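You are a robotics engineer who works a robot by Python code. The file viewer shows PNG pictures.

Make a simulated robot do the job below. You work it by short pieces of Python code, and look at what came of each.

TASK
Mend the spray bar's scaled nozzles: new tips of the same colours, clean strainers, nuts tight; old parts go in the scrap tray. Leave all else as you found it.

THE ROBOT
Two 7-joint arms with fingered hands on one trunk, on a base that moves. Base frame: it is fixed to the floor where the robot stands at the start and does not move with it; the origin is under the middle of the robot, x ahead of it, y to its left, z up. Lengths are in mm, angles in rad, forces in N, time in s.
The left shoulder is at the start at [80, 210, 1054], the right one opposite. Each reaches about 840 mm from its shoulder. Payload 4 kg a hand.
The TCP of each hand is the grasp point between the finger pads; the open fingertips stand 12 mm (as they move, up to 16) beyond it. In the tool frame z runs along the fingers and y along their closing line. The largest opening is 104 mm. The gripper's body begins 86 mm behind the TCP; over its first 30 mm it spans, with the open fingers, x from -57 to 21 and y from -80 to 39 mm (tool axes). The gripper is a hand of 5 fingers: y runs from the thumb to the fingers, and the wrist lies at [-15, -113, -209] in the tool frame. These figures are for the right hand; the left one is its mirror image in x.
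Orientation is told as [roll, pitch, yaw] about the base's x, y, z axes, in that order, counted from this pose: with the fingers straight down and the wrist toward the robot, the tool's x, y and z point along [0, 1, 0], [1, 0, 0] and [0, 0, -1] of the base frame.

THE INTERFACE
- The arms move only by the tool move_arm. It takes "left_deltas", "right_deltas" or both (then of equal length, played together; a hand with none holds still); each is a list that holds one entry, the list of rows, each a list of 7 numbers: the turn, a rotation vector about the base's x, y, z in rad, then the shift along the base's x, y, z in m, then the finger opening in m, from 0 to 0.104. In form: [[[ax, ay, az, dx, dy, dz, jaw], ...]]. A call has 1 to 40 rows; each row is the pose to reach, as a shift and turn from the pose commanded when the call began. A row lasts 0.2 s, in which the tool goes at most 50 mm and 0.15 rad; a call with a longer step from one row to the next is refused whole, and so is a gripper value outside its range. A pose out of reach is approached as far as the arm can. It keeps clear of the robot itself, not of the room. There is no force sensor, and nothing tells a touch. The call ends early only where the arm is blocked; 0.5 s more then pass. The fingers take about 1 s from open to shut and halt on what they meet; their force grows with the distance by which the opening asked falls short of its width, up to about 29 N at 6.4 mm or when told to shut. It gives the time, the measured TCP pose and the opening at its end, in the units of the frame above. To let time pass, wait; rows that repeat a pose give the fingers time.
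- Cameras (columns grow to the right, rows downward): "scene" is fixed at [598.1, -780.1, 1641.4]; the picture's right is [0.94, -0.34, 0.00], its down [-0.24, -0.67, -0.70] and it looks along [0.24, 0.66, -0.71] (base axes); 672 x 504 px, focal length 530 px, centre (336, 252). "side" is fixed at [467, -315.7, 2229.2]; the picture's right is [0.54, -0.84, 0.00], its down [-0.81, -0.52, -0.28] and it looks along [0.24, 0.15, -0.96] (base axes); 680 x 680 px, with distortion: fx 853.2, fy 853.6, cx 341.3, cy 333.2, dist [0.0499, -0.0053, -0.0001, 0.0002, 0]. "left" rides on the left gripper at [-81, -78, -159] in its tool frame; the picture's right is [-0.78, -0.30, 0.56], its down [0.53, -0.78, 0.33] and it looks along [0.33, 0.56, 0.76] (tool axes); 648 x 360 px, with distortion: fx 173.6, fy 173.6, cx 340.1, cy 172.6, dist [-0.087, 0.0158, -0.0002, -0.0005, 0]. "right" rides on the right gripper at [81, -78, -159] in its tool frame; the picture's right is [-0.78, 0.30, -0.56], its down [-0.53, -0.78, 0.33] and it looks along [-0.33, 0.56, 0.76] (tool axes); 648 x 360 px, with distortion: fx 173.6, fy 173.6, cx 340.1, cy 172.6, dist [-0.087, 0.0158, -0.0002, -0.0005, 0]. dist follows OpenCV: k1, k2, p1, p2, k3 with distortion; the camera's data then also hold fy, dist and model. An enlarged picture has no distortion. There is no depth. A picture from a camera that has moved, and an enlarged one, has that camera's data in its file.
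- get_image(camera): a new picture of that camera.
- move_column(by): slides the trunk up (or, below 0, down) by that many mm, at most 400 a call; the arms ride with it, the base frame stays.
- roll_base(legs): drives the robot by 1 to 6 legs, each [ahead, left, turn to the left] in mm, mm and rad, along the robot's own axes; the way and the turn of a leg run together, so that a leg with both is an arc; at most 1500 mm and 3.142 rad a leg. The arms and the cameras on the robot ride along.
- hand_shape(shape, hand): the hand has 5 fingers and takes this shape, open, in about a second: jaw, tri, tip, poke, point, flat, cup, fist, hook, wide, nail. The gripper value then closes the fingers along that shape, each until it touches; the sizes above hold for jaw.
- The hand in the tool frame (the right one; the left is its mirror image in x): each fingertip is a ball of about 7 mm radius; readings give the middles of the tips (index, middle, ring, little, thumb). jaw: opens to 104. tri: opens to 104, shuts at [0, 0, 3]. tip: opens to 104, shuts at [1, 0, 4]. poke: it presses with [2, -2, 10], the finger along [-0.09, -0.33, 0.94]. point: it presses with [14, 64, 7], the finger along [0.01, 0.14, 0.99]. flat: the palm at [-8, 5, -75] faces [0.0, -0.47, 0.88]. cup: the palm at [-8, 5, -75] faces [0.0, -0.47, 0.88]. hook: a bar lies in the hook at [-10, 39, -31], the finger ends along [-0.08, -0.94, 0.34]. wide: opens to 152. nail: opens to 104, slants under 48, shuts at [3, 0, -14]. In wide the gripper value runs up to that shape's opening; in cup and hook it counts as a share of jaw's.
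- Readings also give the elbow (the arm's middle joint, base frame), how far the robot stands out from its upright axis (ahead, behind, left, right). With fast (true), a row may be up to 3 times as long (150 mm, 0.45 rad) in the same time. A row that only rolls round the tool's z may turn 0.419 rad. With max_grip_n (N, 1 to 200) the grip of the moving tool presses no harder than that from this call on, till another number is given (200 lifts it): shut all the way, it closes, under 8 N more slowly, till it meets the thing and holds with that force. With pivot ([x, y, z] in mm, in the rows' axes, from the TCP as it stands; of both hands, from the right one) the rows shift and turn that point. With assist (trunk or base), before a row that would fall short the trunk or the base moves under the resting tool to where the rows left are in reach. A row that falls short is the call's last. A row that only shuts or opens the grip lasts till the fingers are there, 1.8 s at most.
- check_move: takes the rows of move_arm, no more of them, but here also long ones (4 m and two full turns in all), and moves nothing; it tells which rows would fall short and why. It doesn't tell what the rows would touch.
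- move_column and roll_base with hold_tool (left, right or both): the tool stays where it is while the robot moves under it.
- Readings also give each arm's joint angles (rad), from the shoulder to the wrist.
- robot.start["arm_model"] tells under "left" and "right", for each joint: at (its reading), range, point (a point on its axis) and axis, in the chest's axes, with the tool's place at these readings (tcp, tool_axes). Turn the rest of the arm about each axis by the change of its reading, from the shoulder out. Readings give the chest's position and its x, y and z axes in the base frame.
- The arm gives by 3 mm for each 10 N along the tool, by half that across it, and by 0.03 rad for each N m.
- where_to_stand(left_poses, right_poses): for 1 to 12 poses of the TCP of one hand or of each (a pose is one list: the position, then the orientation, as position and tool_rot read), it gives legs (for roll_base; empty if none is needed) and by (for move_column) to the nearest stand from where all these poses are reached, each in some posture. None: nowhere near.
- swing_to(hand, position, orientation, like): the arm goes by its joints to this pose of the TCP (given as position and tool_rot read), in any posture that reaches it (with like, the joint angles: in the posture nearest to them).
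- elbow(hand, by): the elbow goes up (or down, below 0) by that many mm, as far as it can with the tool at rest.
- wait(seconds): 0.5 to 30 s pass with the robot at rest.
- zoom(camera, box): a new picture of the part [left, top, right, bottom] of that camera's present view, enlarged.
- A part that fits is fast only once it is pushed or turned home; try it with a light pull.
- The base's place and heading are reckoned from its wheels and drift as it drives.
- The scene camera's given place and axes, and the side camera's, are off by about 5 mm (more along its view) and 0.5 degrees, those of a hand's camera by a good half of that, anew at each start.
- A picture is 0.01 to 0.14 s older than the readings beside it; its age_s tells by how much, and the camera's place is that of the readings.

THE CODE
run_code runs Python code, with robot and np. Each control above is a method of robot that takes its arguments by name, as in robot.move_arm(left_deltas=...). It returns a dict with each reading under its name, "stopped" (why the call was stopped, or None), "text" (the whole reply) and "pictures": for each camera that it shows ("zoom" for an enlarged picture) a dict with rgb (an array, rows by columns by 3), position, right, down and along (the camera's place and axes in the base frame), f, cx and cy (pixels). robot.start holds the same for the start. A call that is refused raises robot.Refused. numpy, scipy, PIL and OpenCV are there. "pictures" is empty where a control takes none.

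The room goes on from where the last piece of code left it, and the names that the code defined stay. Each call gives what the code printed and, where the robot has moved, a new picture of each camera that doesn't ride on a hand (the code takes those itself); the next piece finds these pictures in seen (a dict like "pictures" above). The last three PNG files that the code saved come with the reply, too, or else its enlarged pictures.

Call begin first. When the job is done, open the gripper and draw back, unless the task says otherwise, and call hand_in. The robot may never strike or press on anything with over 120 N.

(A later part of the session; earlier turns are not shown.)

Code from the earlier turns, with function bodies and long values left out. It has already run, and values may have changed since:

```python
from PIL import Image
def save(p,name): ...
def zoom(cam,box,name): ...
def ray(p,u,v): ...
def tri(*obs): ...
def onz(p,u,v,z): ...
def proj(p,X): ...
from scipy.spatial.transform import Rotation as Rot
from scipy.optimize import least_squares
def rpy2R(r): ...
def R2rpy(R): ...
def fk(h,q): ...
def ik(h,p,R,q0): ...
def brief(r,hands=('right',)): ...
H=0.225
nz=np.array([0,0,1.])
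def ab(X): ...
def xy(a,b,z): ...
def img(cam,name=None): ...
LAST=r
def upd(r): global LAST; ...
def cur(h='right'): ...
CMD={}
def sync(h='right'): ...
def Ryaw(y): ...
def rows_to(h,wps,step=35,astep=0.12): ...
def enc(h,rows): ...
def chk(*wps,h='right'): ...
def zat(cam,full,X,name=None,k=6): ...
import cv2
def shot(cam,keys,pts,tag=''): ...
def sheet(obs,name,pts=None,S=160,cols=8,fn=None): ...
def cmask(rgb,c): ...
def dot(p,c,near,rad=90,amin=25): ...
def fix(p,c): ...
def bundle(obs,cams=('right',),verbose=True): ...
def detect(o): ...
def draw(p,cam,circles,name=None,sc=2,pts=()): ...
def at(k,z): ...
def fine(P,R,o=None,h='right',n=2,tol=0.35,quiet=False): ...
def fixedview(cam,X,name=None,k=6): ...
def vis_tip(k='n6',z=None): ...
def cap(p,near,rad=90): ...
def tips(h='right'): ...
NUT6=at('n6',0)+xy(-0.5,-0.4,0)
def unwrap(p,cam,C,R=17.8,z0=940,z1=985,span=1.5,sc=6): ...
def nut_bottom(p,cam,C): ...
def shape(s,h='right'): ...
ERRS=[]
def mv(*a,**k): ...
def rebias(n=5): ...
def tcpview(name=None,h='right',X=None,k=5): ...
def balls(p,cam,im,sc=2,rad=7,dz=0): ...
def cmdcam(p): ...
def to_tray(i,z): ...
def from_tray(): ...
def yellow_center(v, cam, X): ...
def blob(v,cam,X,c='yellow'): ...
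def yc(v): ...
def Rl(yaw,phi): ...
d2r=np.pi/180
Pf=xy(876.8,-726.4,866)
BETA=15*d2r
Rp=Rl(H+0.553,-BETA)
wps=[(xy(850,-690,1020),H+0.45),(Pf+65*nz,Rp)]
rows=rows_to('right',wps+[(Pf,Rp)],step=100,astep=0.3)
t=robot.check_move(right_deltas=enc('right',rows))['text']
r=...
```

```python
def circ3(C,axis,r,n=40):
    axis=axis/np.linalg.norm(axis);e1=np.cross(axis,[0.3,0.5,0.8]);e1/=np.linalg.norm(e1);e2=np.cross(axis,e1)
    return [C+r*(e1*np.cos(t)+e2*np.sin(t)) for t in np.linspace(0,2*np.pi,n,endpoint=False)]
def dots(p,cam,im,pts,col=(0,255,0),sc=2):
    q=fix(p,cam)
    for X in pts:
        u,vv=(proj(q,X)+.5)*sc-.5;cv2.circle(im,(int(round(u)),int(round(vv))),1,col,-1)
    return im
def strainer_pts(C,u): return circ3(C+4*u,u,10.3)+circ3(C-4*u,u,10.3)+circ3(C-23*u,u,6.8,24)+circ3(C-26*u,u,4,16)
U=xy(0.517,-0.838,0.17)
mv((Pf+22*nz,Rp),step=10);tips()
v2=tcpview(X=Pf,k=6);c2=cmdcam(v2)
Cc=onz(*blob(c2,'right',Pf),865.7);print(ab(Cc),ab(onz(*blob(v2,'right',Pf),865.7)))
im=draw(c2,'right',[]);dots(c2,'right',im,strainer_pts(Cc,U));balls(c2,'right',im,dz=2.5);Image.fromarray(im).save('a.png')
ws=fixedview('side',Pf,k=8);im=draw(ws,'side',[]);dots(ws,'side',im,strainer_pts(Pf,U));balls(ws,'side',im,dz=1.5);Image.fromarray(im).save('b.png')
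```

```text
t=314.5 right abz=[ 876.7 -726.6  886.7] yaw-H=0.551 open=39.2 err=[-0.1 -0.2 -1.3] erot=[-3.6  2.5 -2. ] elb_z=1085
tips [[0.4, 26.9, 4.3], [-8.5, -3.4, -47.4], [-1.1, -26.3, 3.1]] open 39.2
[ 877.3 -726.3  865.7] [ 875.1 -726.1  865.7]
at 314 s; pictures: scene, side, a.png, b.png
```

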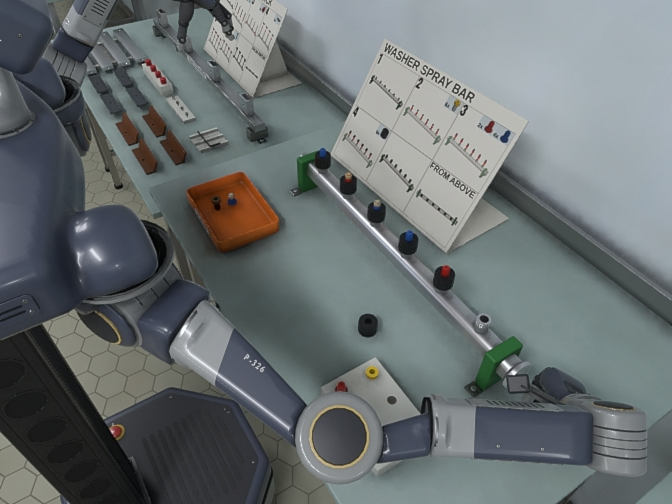

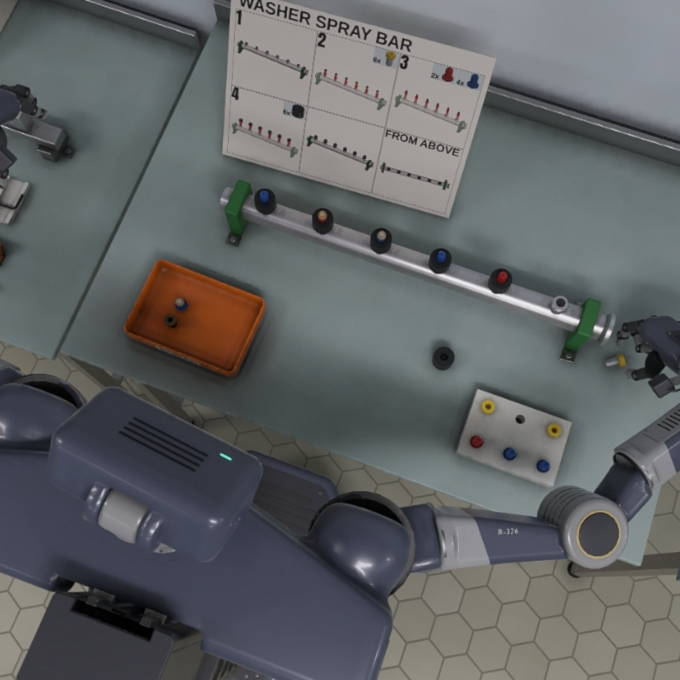

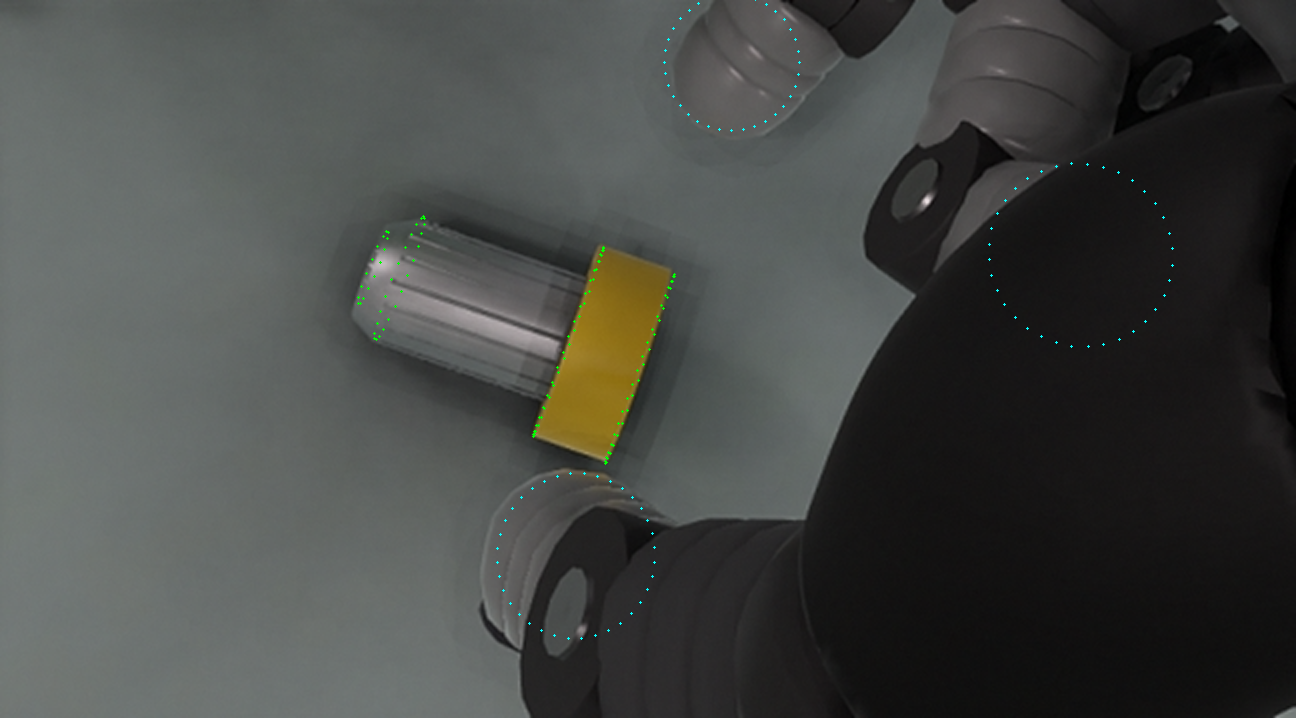

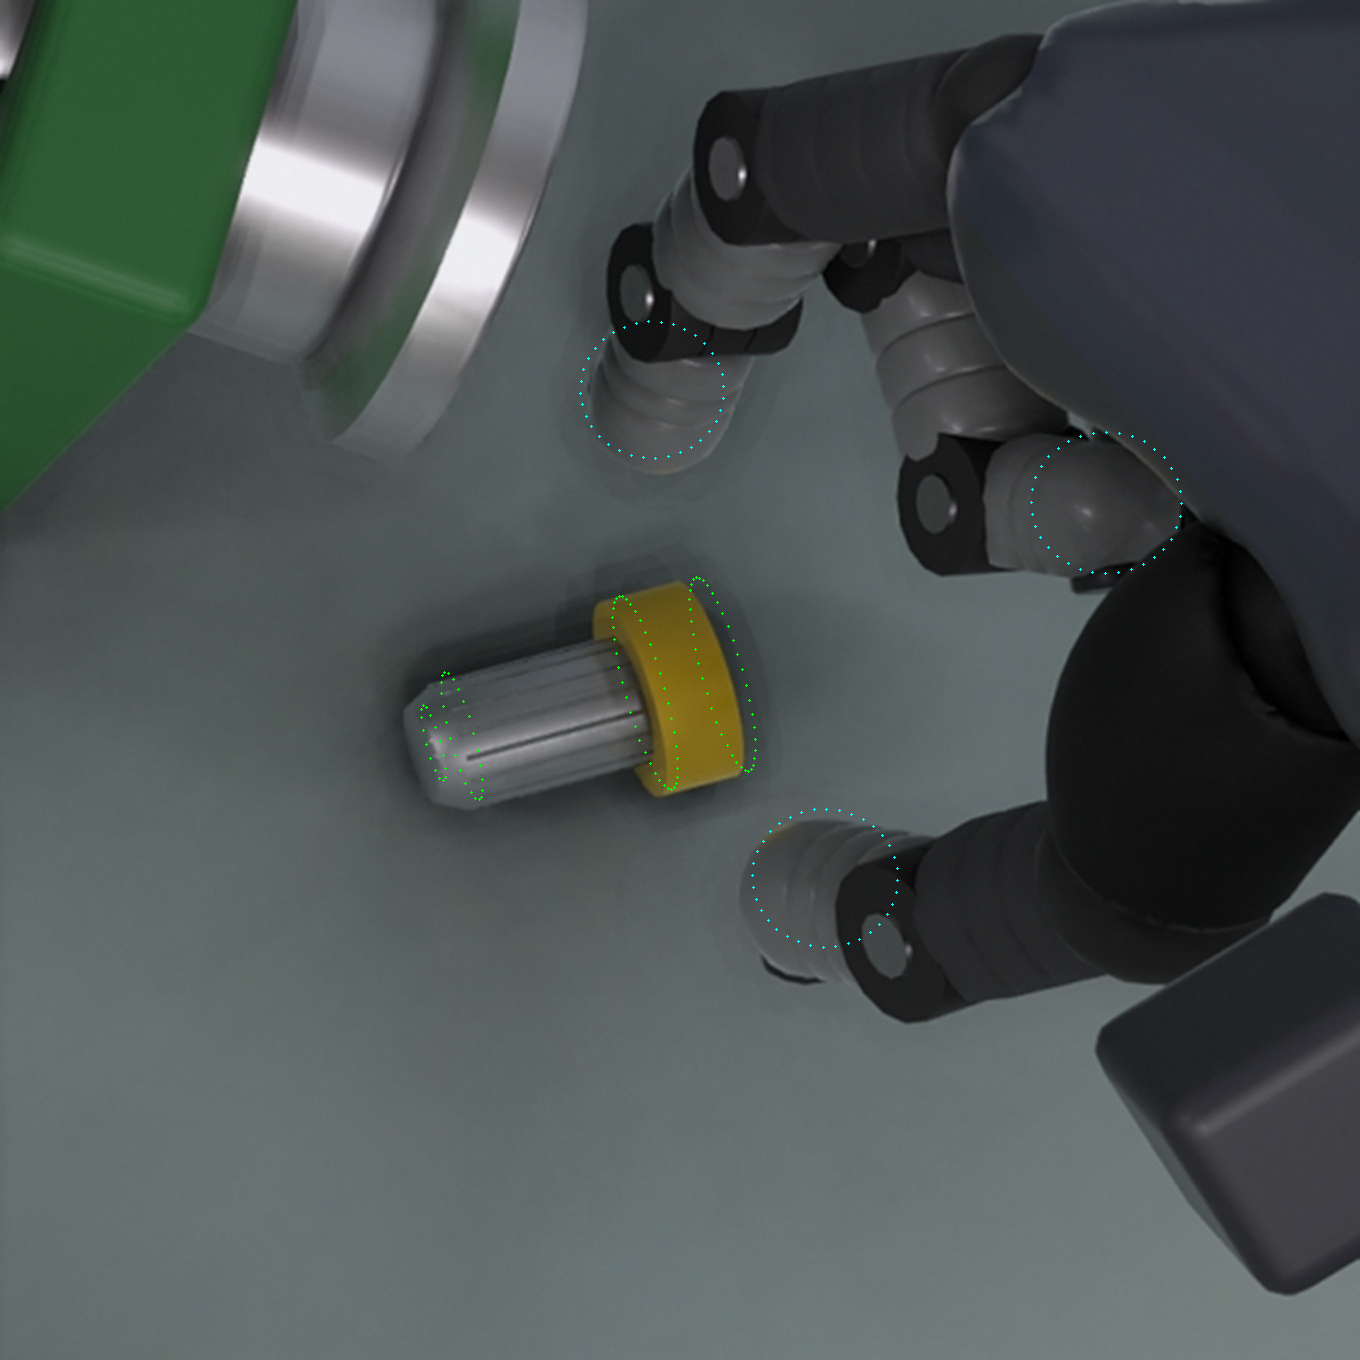

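```python
Pg=xy(877.3,-726.3,865.2)-Rp@np.array([0.6,0,1.0])
mv((Pg,Rp),step=5);mv((None,None,28));tips()
v2=tcpview(k=6);c2=cmdcam(v2)
Cc=onz(*blob(c2,'right',Pf),865.7);print(ab(Cc))
im=draw(c2,'right',[]);dots(c2,'right',im,strainer_pts(Cc,U));Image.fromarray(im).save('a.png')
ws=fixedview('side',Pf,'b.png',k=10)
```

```text
t=315.9 right abz=[ 878.  -726.3  865.8] yaw-H=0.551 open=39.2 err=[ 0.2  0.7 -0.2] erot=[-3.6  2.5 -2. ] elb_z=1075
t=317.2 right abz=[ 877.9 -726.4  866. ] yaw-H=0.551 open=27.1 err=[ 0.1  0.6 -0. ] erot=[-3.6  2.5 -2. ] elb_z=1075
tips [[0.8, 16.6, 3.3], [-7.7, -3.5, -49.0], [0.0, -18.6, 2.1]] open 27.1
[ 877.2 -726.5  865.7]
at 317 s; pictures: scene, side, a.png, b.png
```

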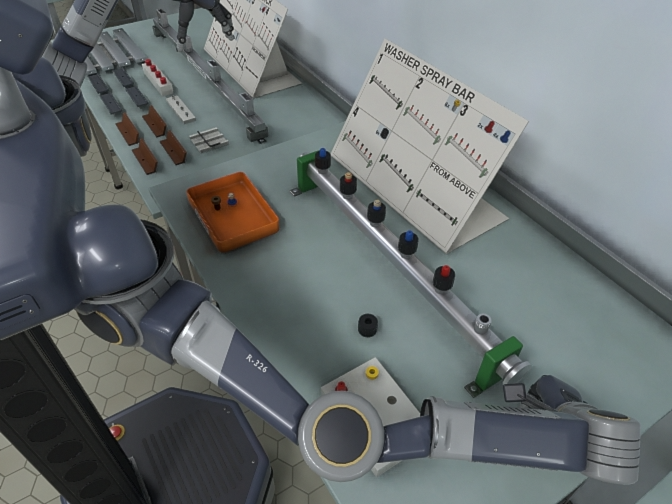

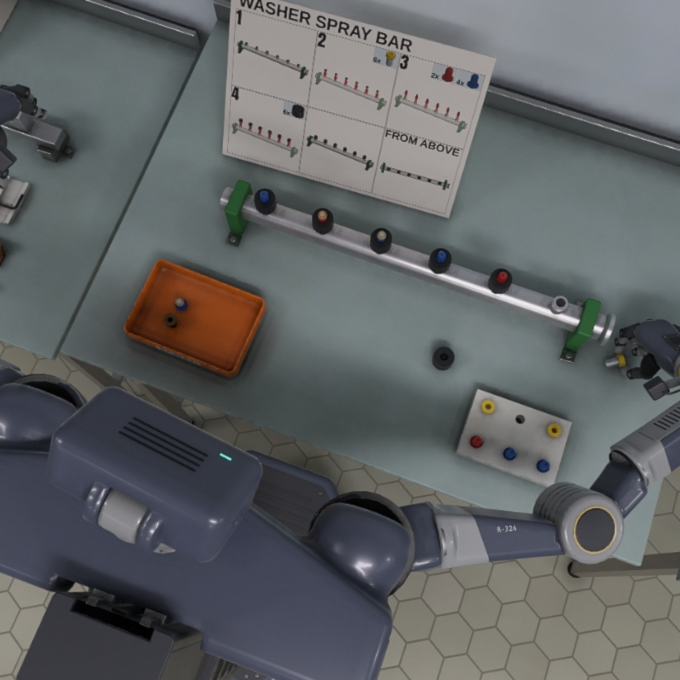

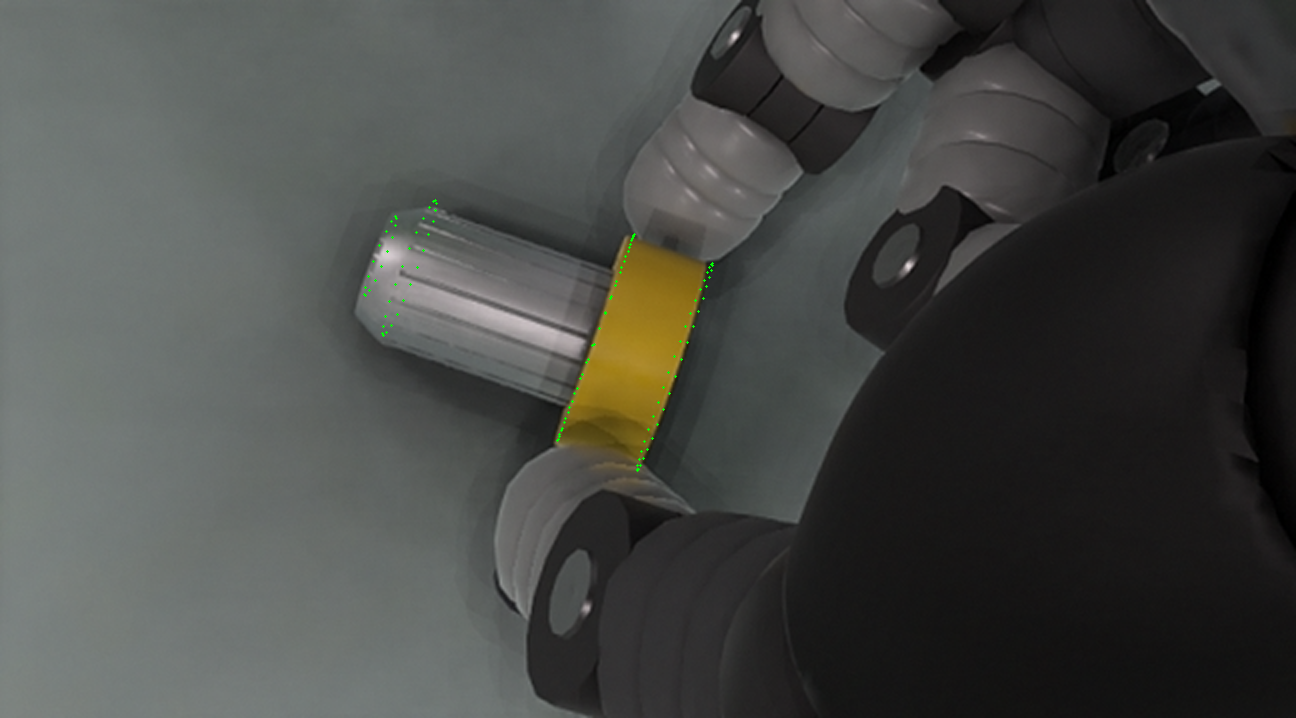

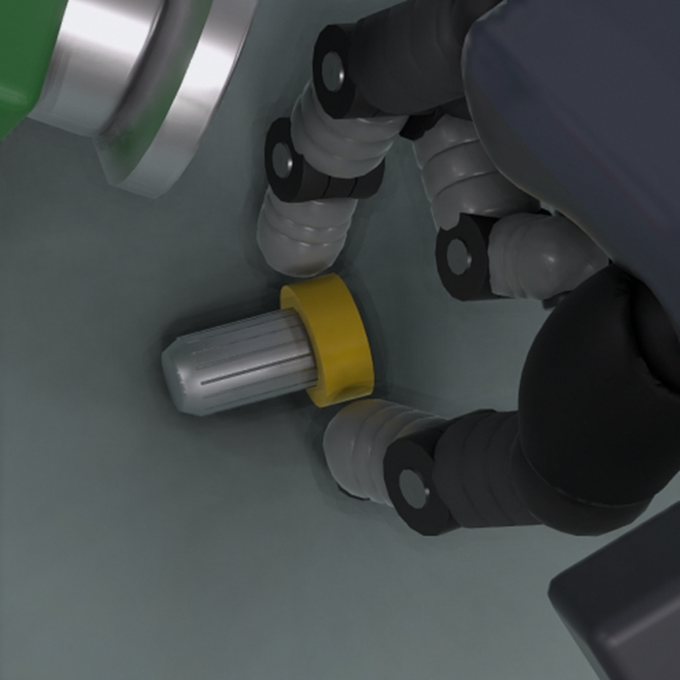

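```python
mv((None,None,0),max_grip_n=4);tips()
v=tcpview('a.png',k=6)
mv((Pg+12*nz,None),step=3);tips()
upd(robot.wait(seconds=2));tips()
v=tcpview('b.png',k=6);ws=fixedview('side',Pf+12*nz,'c.png',k=10)
```

```text
t=318.5 right abz=[ 877.9 -726.4  865.9] yaw-H=0.551 open=16.8 err=[ 0.1  0.6 -0.1] erot=[-3.6  2.5 -2. ] elb_z=1075
tips [[1.1, 14.1, 3.4], [-8.1, -4.4, -52.3], [-0.1, -15.9, 3.1]] open 16.8
t=319.7 right abz=[ 877.3 -726.9  878.5] yaw-H=0.551 open=15.4 err=[-0.4  0.2  0.5] erot=[-5.3  1.4 -2. ] elb_z=1080
tips [[1.1, 14.1, 3.4], [-8.0, -3.0, -55.1], [-0.1, -15.9, 3.1]] open 15.4
tips [[0.1, 15.2, 4.0], [-8.0, -3.0, -55.1], [-0.1, -15.9, 3.1]] open 16.0
at 322 s; pictures: scene, side, a.png, b.png, c.png
```

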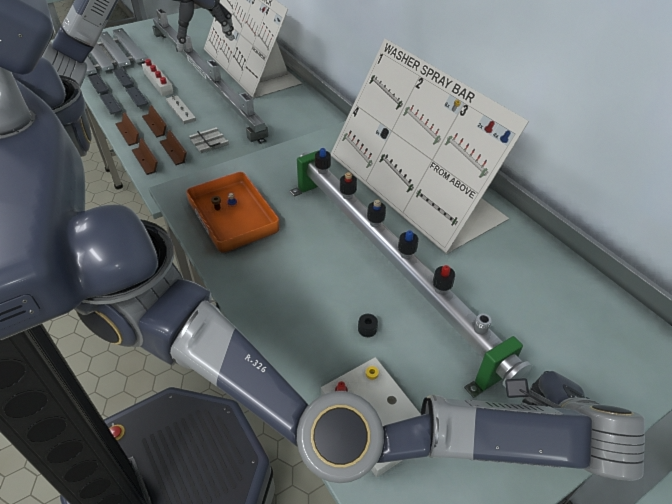

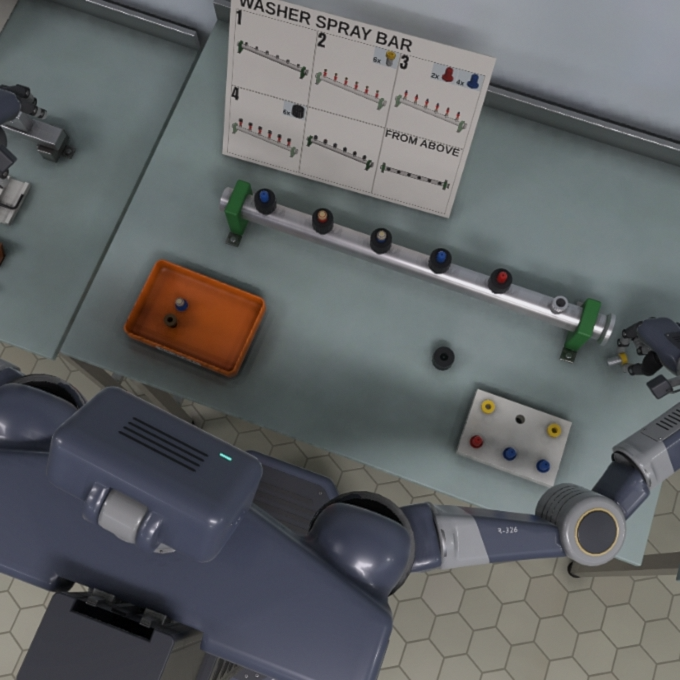

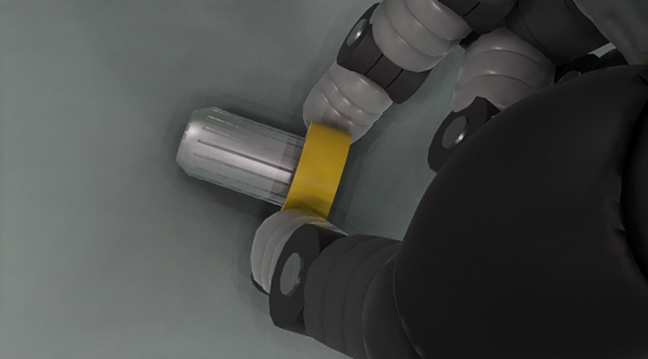

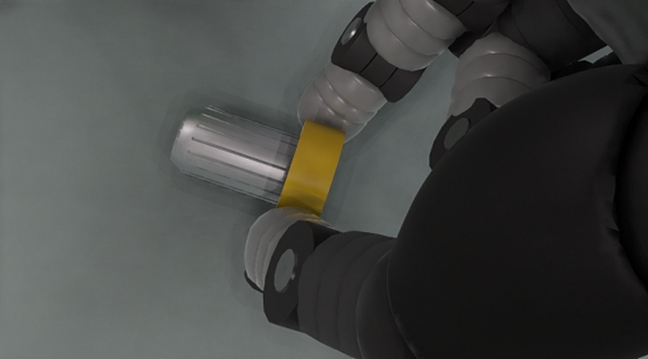

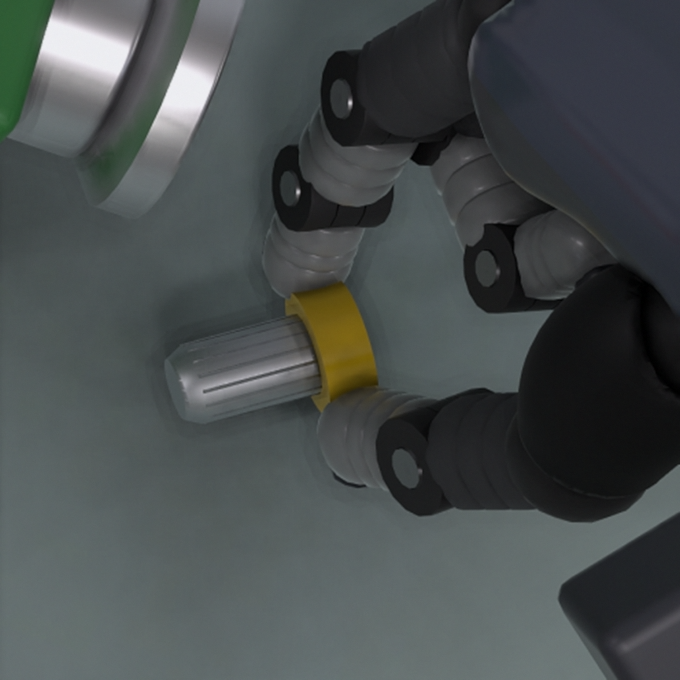

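```python
mv((Pg+0.3*nz,None),step=3);mv((None,None,29));tips()
mv((Pg+2.3*nz,None),step=3)
v2=tcpview(k=6);c2=cmdcam(v2)
Cc=onz(*blob(c2,'right',Pf),865.7);print(ab(Cc))
if np.linalg.norm(Cc-xy(877.2,-726.5,865.7))<1.2:
    mv((None,None,0),max_grip_n=4);tips()
    mv((Pg+14*nz,None),step=3);tips()
v=tcpview('b.png',k=6);ws=fixedview('side',Pf+12*nz,'c.png',k=10)
```

```text
t=323.0 right abz=[ 877.6 -726.7  865.7] yaw-H=0.551 open=16.0 err=[-0.2  0.3 -0.6] erot=[-3.6  2.5 -2. ] elb_z=1074
t=324.5 right abz=[ 877.4 -726.8  865.6] yaw-H=0.551 open=27.0 err=[-0.4  0.2 -0.7] erot=[-3.6  2.5 -2. ] elb_z=1074
tips [[1.4, 21.5, 4.2], [-9.0, -5.7, -48.8], [-0.1, -23.3, 2.6]] open 27.0
t=325.2 right abz=[ 877.8 -726.9  867. ] yaw-H=0.551 open=26.9 err=[ 0.   0.2 -1.3] erot=[-3.6  2.5 -2. ] elb_z=1075
[ 876.9 -726.2  865.7]
t=326.4 right abz=[ 878.1 -726.7  867.3] yaw-H=0.551 open=10.7 err=[ 0.4  0.3 -1. ] erot=[-3.6  2.5 -2. ] elb_z=1075
tips [[0.0, 13.9, 5.1], [-8.1, -3.9, -51.4], [-0.2, -17.2, 3.5]] open 10.7
t=327.7 right abz=[ 878.8 -727.   879.1] yaw-H=0.551 open=10.7 err=[ 1.   0.  -0.9] erot=[-3.6  2.5 -2. ] elb_z=1081
tips [[0.0, 13.9, 5.1], [-7.8, -2.7, -54.9], [-0.2, -17.2, 3.5]] open 10.7
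at 328 s; pictures: scene, side, b.png, c.png
```

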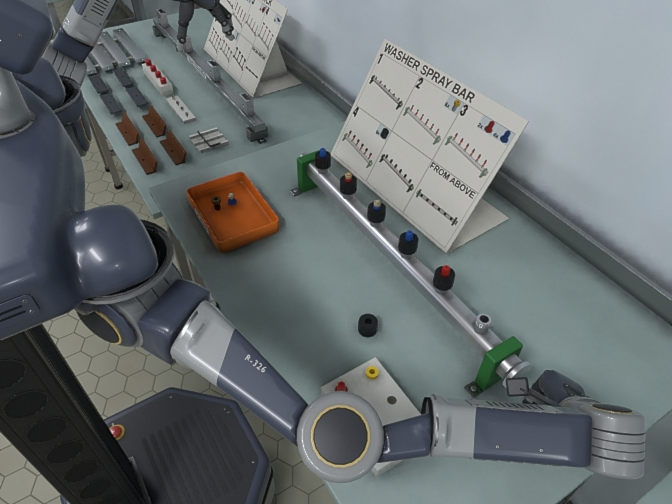

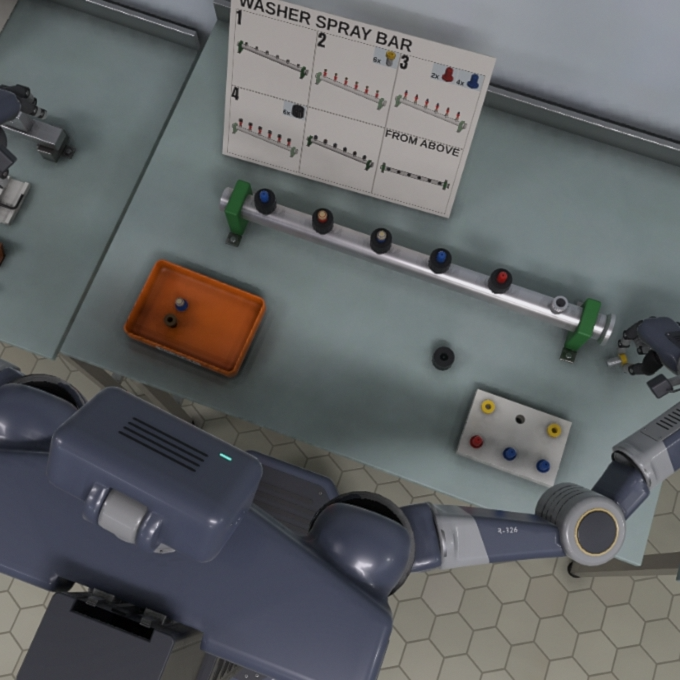

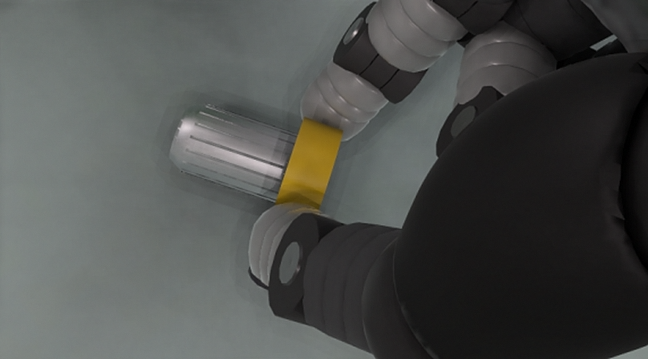

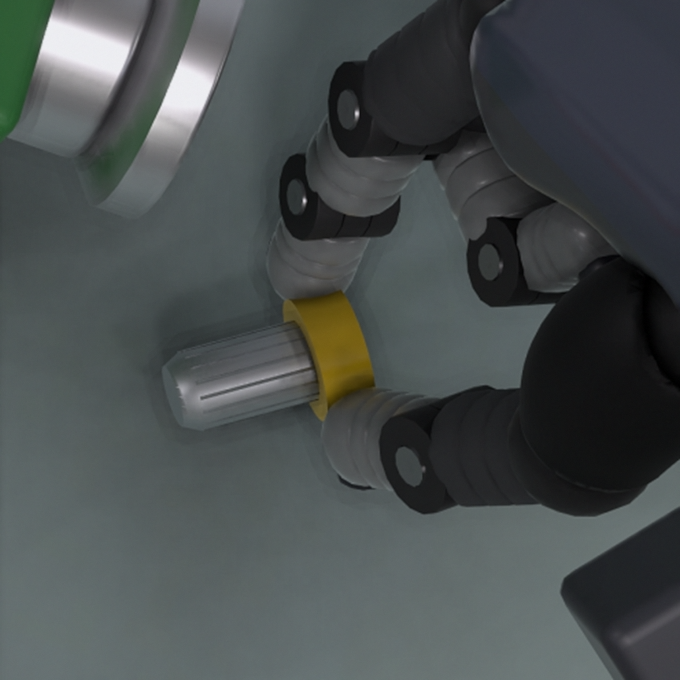

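```python
Ut=Rp.T@U;print(Ut*100)
def holding(c='yellow'):
    v=tcpview(k=6);q,u,vv=blob(cmdcam(v),'right',CMD['right'][0],c);print('blob',np.array([u-v['cx'],vv-v['cy']]),LAST['right_opening']);return v
holding()
mv((xy(820,-725,895),None),(xy(800,-700,920),Rl(H+0.7,0)),step=10,astep=0.06);tips();holding()
r=upd(robot.move_column(by=125));brief(r,('left','right'));sync();sync('left');ERRS.clear();v=holding();save(v,'a.png')
PHI=np.arctan2(-Ut[0],-Ut[2]);print(PHI/d2r)
Ri=Rl(H+1.3,PHI);print(ab(Ri@Ut)*100)
rows=rows_to('right',[(xy(830,-600,1040),Rl(H+1.0,0.5)),(NUT6+1020*nz,Ri),(NUT6+963*nz,Ri)],step=100,astep=0.3)
print(robot.check_move(right_deltas=enc('right',rows))['text'])
```

```text
[-90.7  -0.  -41.9]
blob [-38.7 184.2] 10.7
t=330.5 right abz=[ 799.2 -699.5  918.9] yaw-H=0.700 open=10.7 err=[-0.8  0.5 -1.1] erot=[-5.  -0.3  0. ] elb_z=1062
tips [[0.0, 13.9, 5.1], [-7.8, -2.7, -54.9], [-0.2, -17.2, 3.5]] open 10.7
blob [-38.6 183.8] 10.7
t=332.6 stopped=None | left p=[725.7, 403.0, 1244.0] rot=[0.0, -0.005, 0.227] open=103.8| right p=[936.1, -504.4, 1043.9] rot=[-0.002, 0.003, 0.925] open=10.7
blob [-38.6 183.9] 10.7
65.20442728363422
[-0.  -0.  99.9]
every row is in reach
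right fingertips at the last pose, as now bent (base frame): [[1015.0, -363.0, 962.0], [963.0, -376.0, 994.0], [963.0, -379.0, 1013.0], [963.0, -380.0, 1026.0], [1011.0, -392.0, 963.0]]
at 333 s; pictures: scene, side, a.png
```

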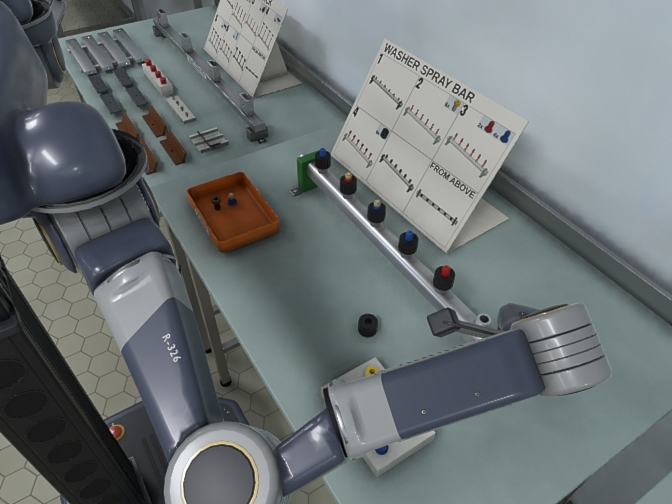

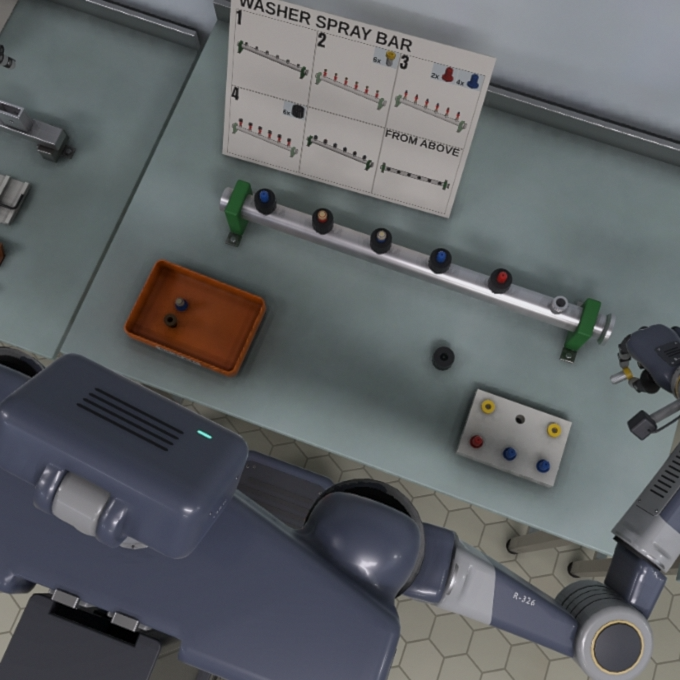

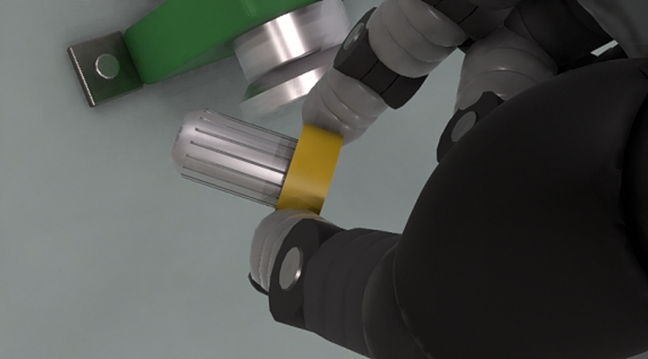

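```python
mv((xy(830,-600,1030),Rl(H+1.0,0.5)),step=12,astep=0.06);holding()
mv((xy(870,-595,1025),Ri),step=12,astep=0.06);holding()
mv((NUT6+1020*nz,Ri),step=10);r=mv((NUT6+1000*nz,Ri),step=6);print(r['right_joint angles'],r['right_elbow'],r['chest position'])
v=tcpview(X=NUT6+978*nz,k=5);w=fixedview('scene',at('n6',978),k=8);ws=fixedview('side',at('n6',978),k=10)
c=CMD['right'][0]+Ri@np.array([0.3,-1,2.5])
for p_,cam,nm in ((cmdcam(v),'right','a.png'),(w,'scene','b.png'),(ws,'side','c.png')):
    im=draw(p_,cam,[(NUT6+959*nz,7.6,(255,0,255))]);dots(p_,cam,im,strainer_pts(c,nz));Image.fromarray(im).save(nm)
```

```text
t=335.0 right abz=[ 828.7 -598.  1030.2] yaw-H=1.003 open=10.7 err=[-1.3  2.   0.2] erot=[-0.2 -2.2  3. ] elb_z=1139
blob [-38.4 183.5] 10.7
t=338.0 right abz=[ 869.3 -594.5 1024.3] yaw-H=1.296 open=10.7 err=[-0.7  0.5 -0.7] erot=[-0.5 -1.9 -4. ] elb_z=1054
blob [-38.6 184.3] 10.7
t=339.1 right abz=[ 899.2 -591.3 1021.1] yaw-H=1.296 open=10.7 err=[-1.6  1.   1.1] erot=[-0.3 -0.9 -4. ] elb_z=1061
t=340.3 right abz=[ 900.9 -591.4 1001. ] yaw-H=1.296 open=10.6 err=[0.  0.9 1. ] erot=[-0.5 -1.9 -4. ] elb_z=1048
[1.634, 0.74, -1.415, 1.604, 1.607, -0.731, -2.234] [521.1, -512.4, 1047.6] [388.7, -125.6, 1272.1]
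at 340 s; pictures: scene, side, a.png, b.png, c.png
```

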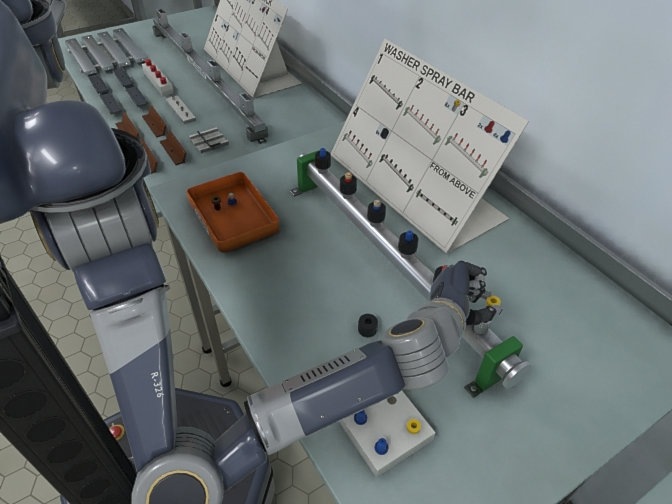

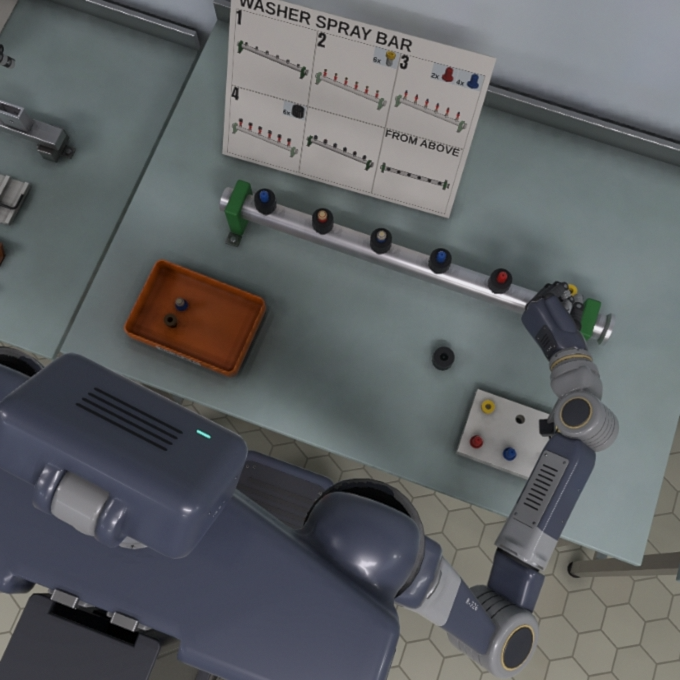

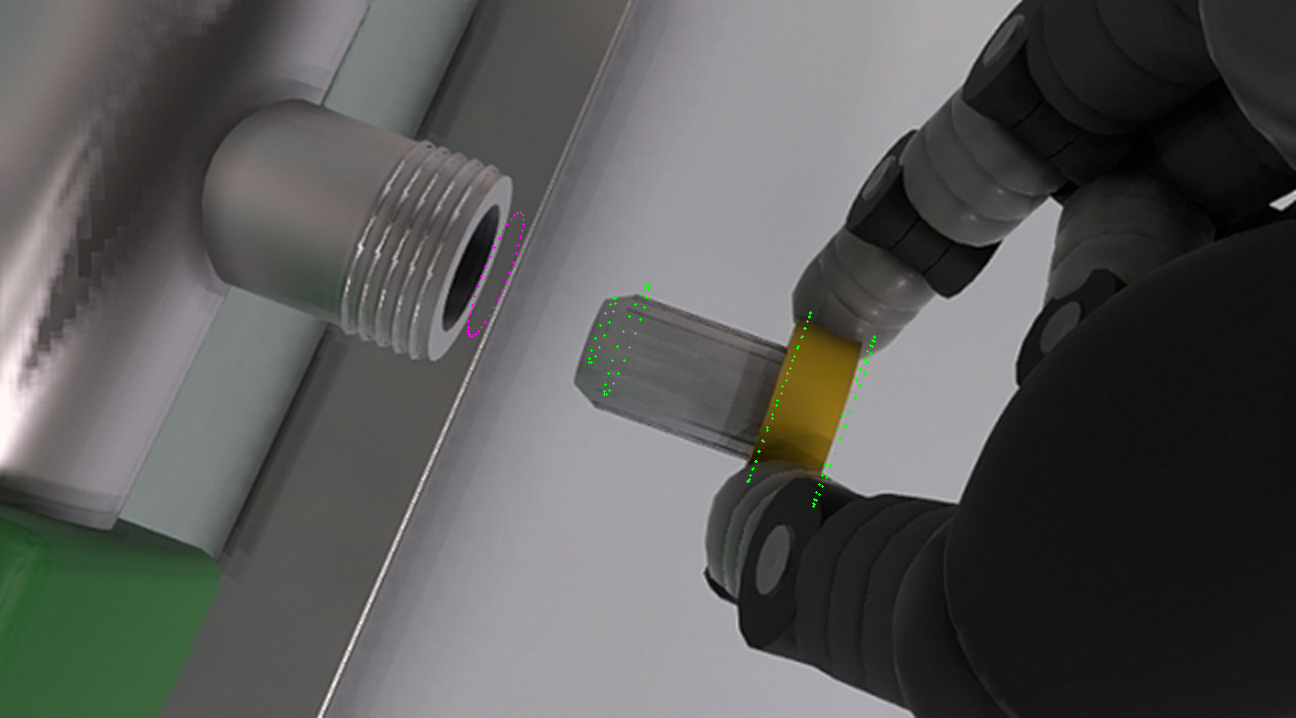

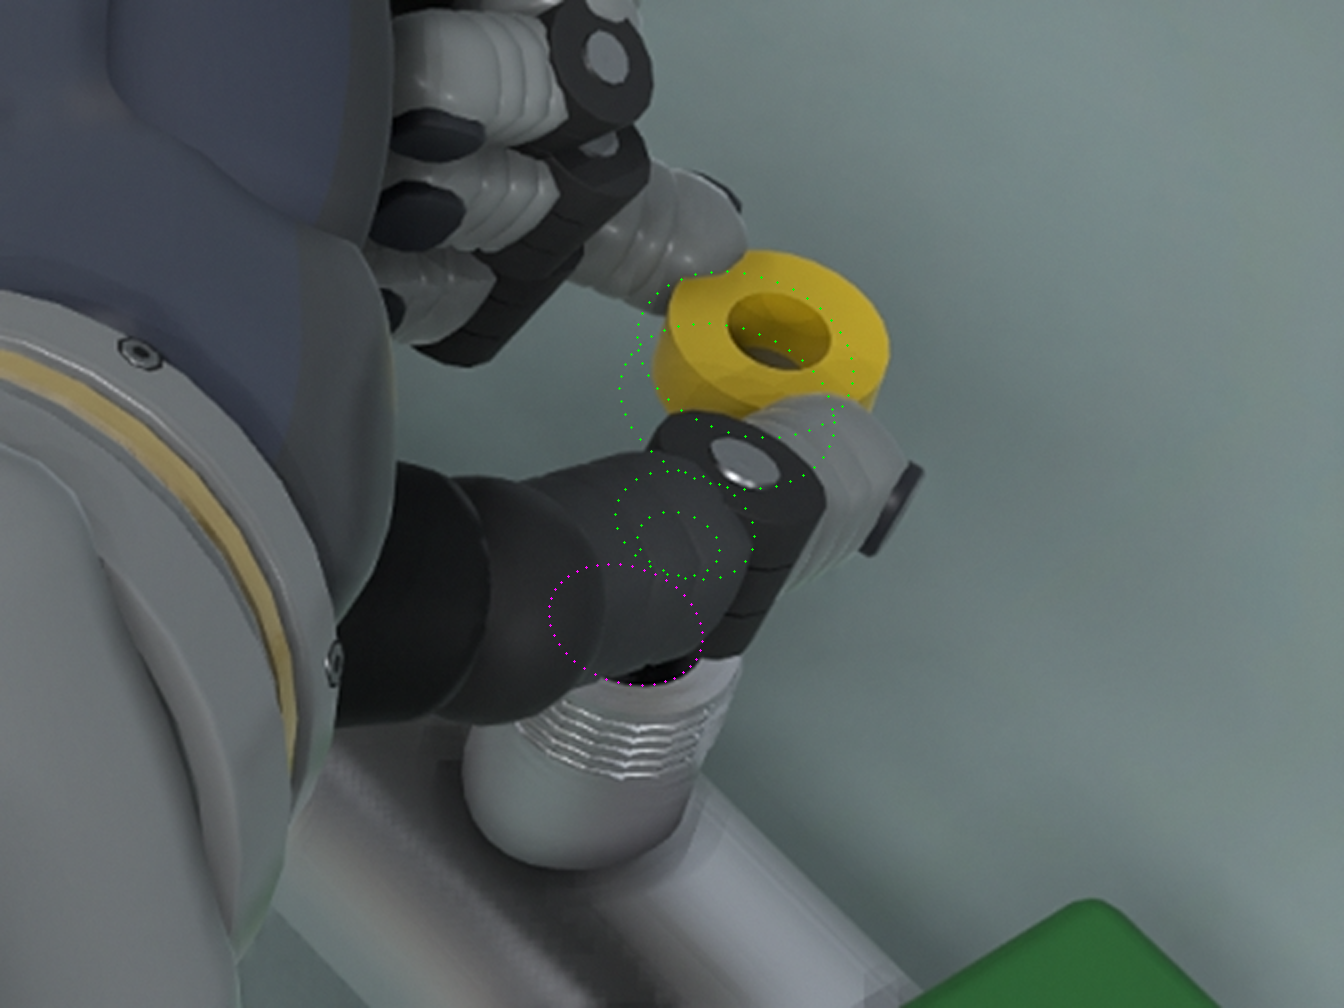

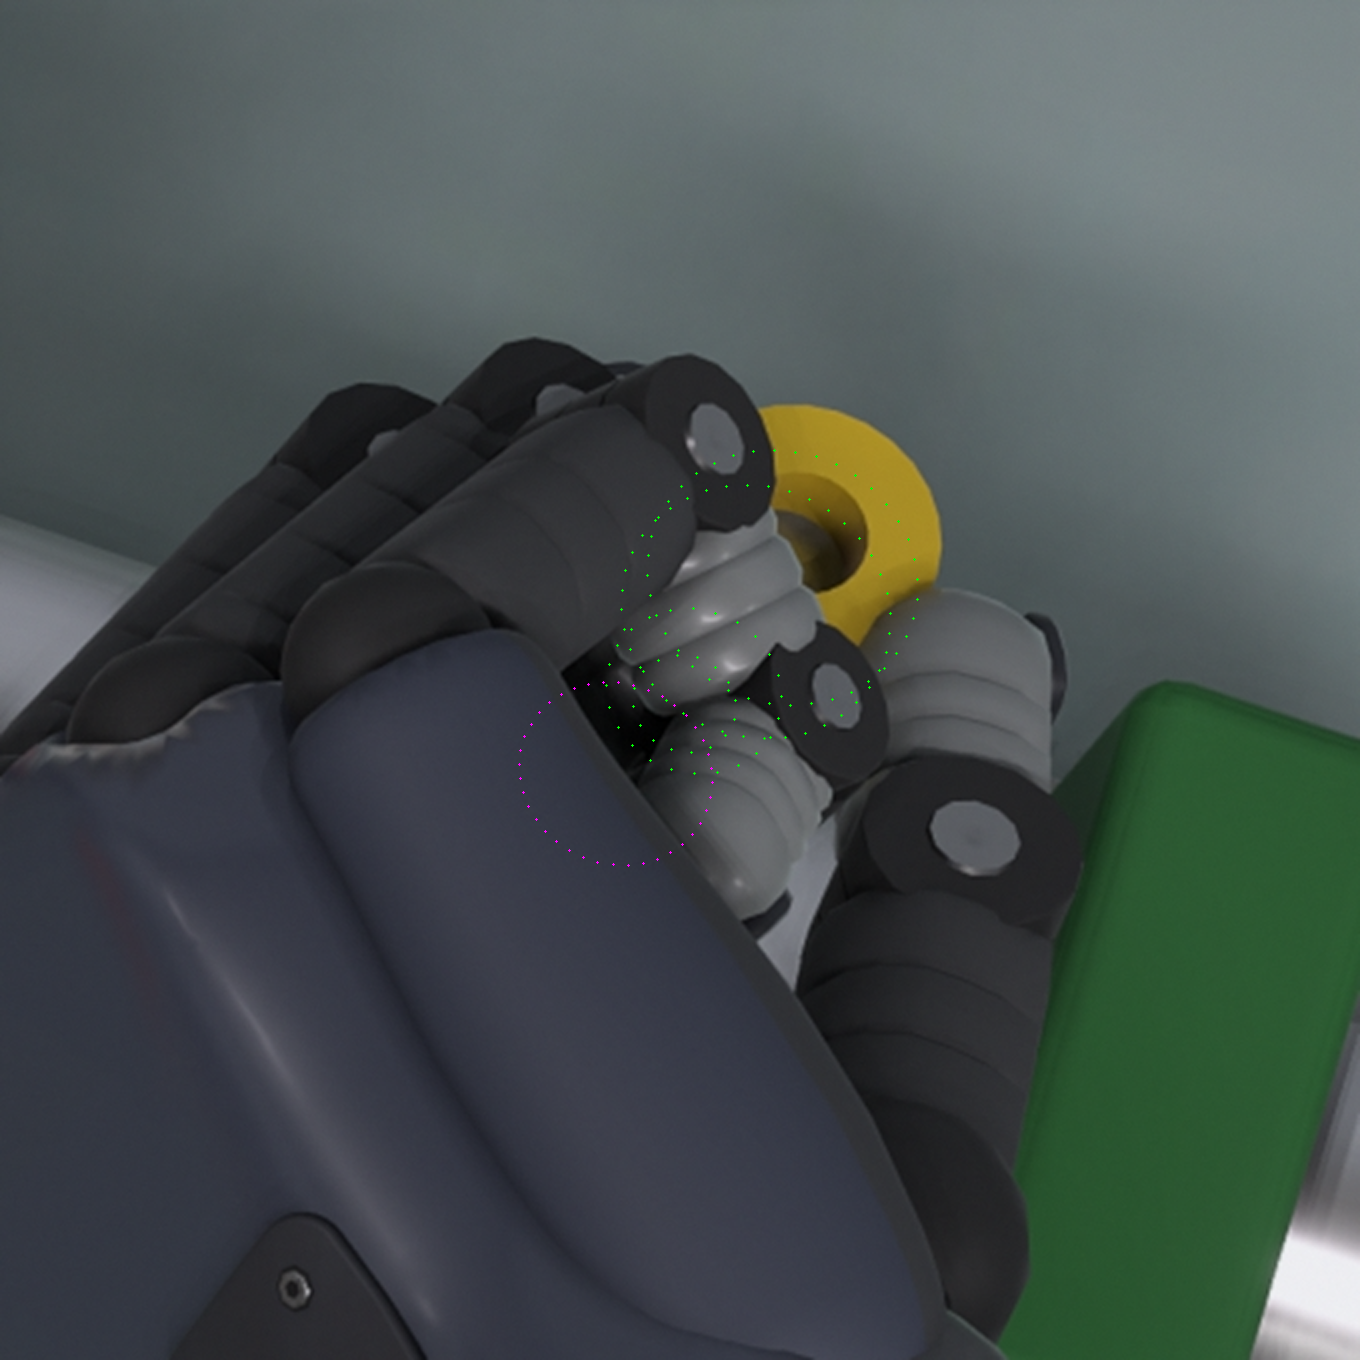

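```python
def h2(u,v): return (u+.5)/2-.5,(v+.5)/2-.5
qs,qd=fix(w,'scene'),fix(ws,'side');qh=fix(cmdcam(v),'right')
Ttop,e=tri((qs,*h2(779,331)),(qd,*h2(806,532)));print('top fixed',ab(Ttop),e)
B=NUT6+959*nz
o,d=ray(qh,*h2(472,269));sh=(B-o)-d*((B-o)@d);print('hand cam shift',ab(sh))
qh2=dict(qh);qh2['position']=qh['position']+sh
Ttop2,e=tri((qs,*h2(779,331)),(qd,*h2(806,532)),(qh2,*h2(837,416)));print('top all',ab(Ttop2),e)
print('cam',ab(qh2['position']))
def silpts(Tp,u): return strainer_pts(Tp-4*u,u)
def res(x):
    Tp=x[:3];u=xy(x[3],x[4],1);u/=np.linalg.norm(u)
    r_=[(proj(qs,Tp)-h2(779,331))/5.3,(proj(qd,Tp)-h2(806,532))/6.5*0.5,(proj(qh2,Tp-4*u)-h2(808,403))/4.4*[1,.2],(proj(qh2,Tp-30.5*u)-h2(590,341))/4.4,(proj(qh2,Tp-17*u)-h2(700,376))/4.4]
    dv=qh2['position']-(Tp-4*u);r_.append([20*(dv@u)/np.linalg.norm(dv)])
    return np.concatenate(r_)
s=least_squares(res,np.r_[Ttop2,0,0]);print(ab(s.x[:3]),s.x[3:]*100,s.fun)
Tp=s.x[:3];u=xy(s.x[3],s.x[4],1);u/=np.linalg.norm(u);print('end - bore',ab(Tp-30.5*u-B))
im=draw(w,'scene',[]);dots(w,'scene',im,silpts(Tp,u));Image.fromarray(im[150:650,450:1050]).save('a.png')
```

```text
top fixed [ 906.1 -594.4 1004.4] [np.float64(0.06724185884671098), np.float64(0.06724185884699788)]
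hand cam shift [0.5 0.5 2.7]
top all [ 906.  -593.8 1004.5] [np.float64(0.5844499960852914), np.float64(0.4958203867529385), np.float64(1.044986098240794)]
cam [ 706.1 -619.2  998.5]
[ 905.8 -594.2 1004.9] [-1.   0.6] [-0.2 -0.2 -0.   0.  -0.5  0.3  0.3 -0.1 -0.   0.4 -0. ]
end - bore [ 5.3 -2.1 15.4]
at 340 s; pictures: a.png
```

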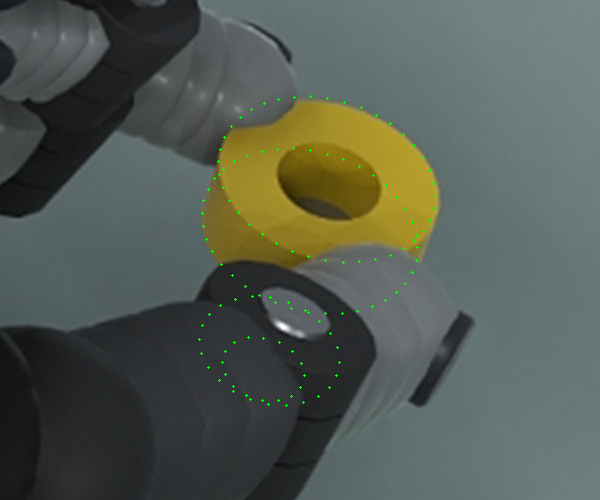

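```python
Pi=CMD['right'][0]+xy(-5.2,2.0,0)
mv((Pi,None),step=3);mv((Pi-12.4*nz,None),step=3)
v=tcpview('a.png',X=NUT6+970*nz,k=7);w=fixedview('scene',at('n6',978),k=8)
qs=fix(w,'scene')
im=draw(w,'scene',[(B,7.6,(255,0,255))]);dots(w,'scene',im,silpts(B+33.5*nz,nz));Image.fromarray(im[200:900,400:1100]).save('b.png')
```

```text
t=341.1 right abz=[ 894.8 -589.7 1000.8] yaw-H=1.296 open=10.5 err=[-0.8  0.6  0.8] erot=[-0.5 -1.9 -4. ] elb_z=1045
t=342.4 right abz=[ 894.1 -588.4  986.6] yaw-H=1.296 open=10.4 err=[-1.6  1.9 -1. ] erot=[-0.5 -1.9 -4. ] elb_z=1043
at 342 s; pictures: scene, side, a.png, b.png
```

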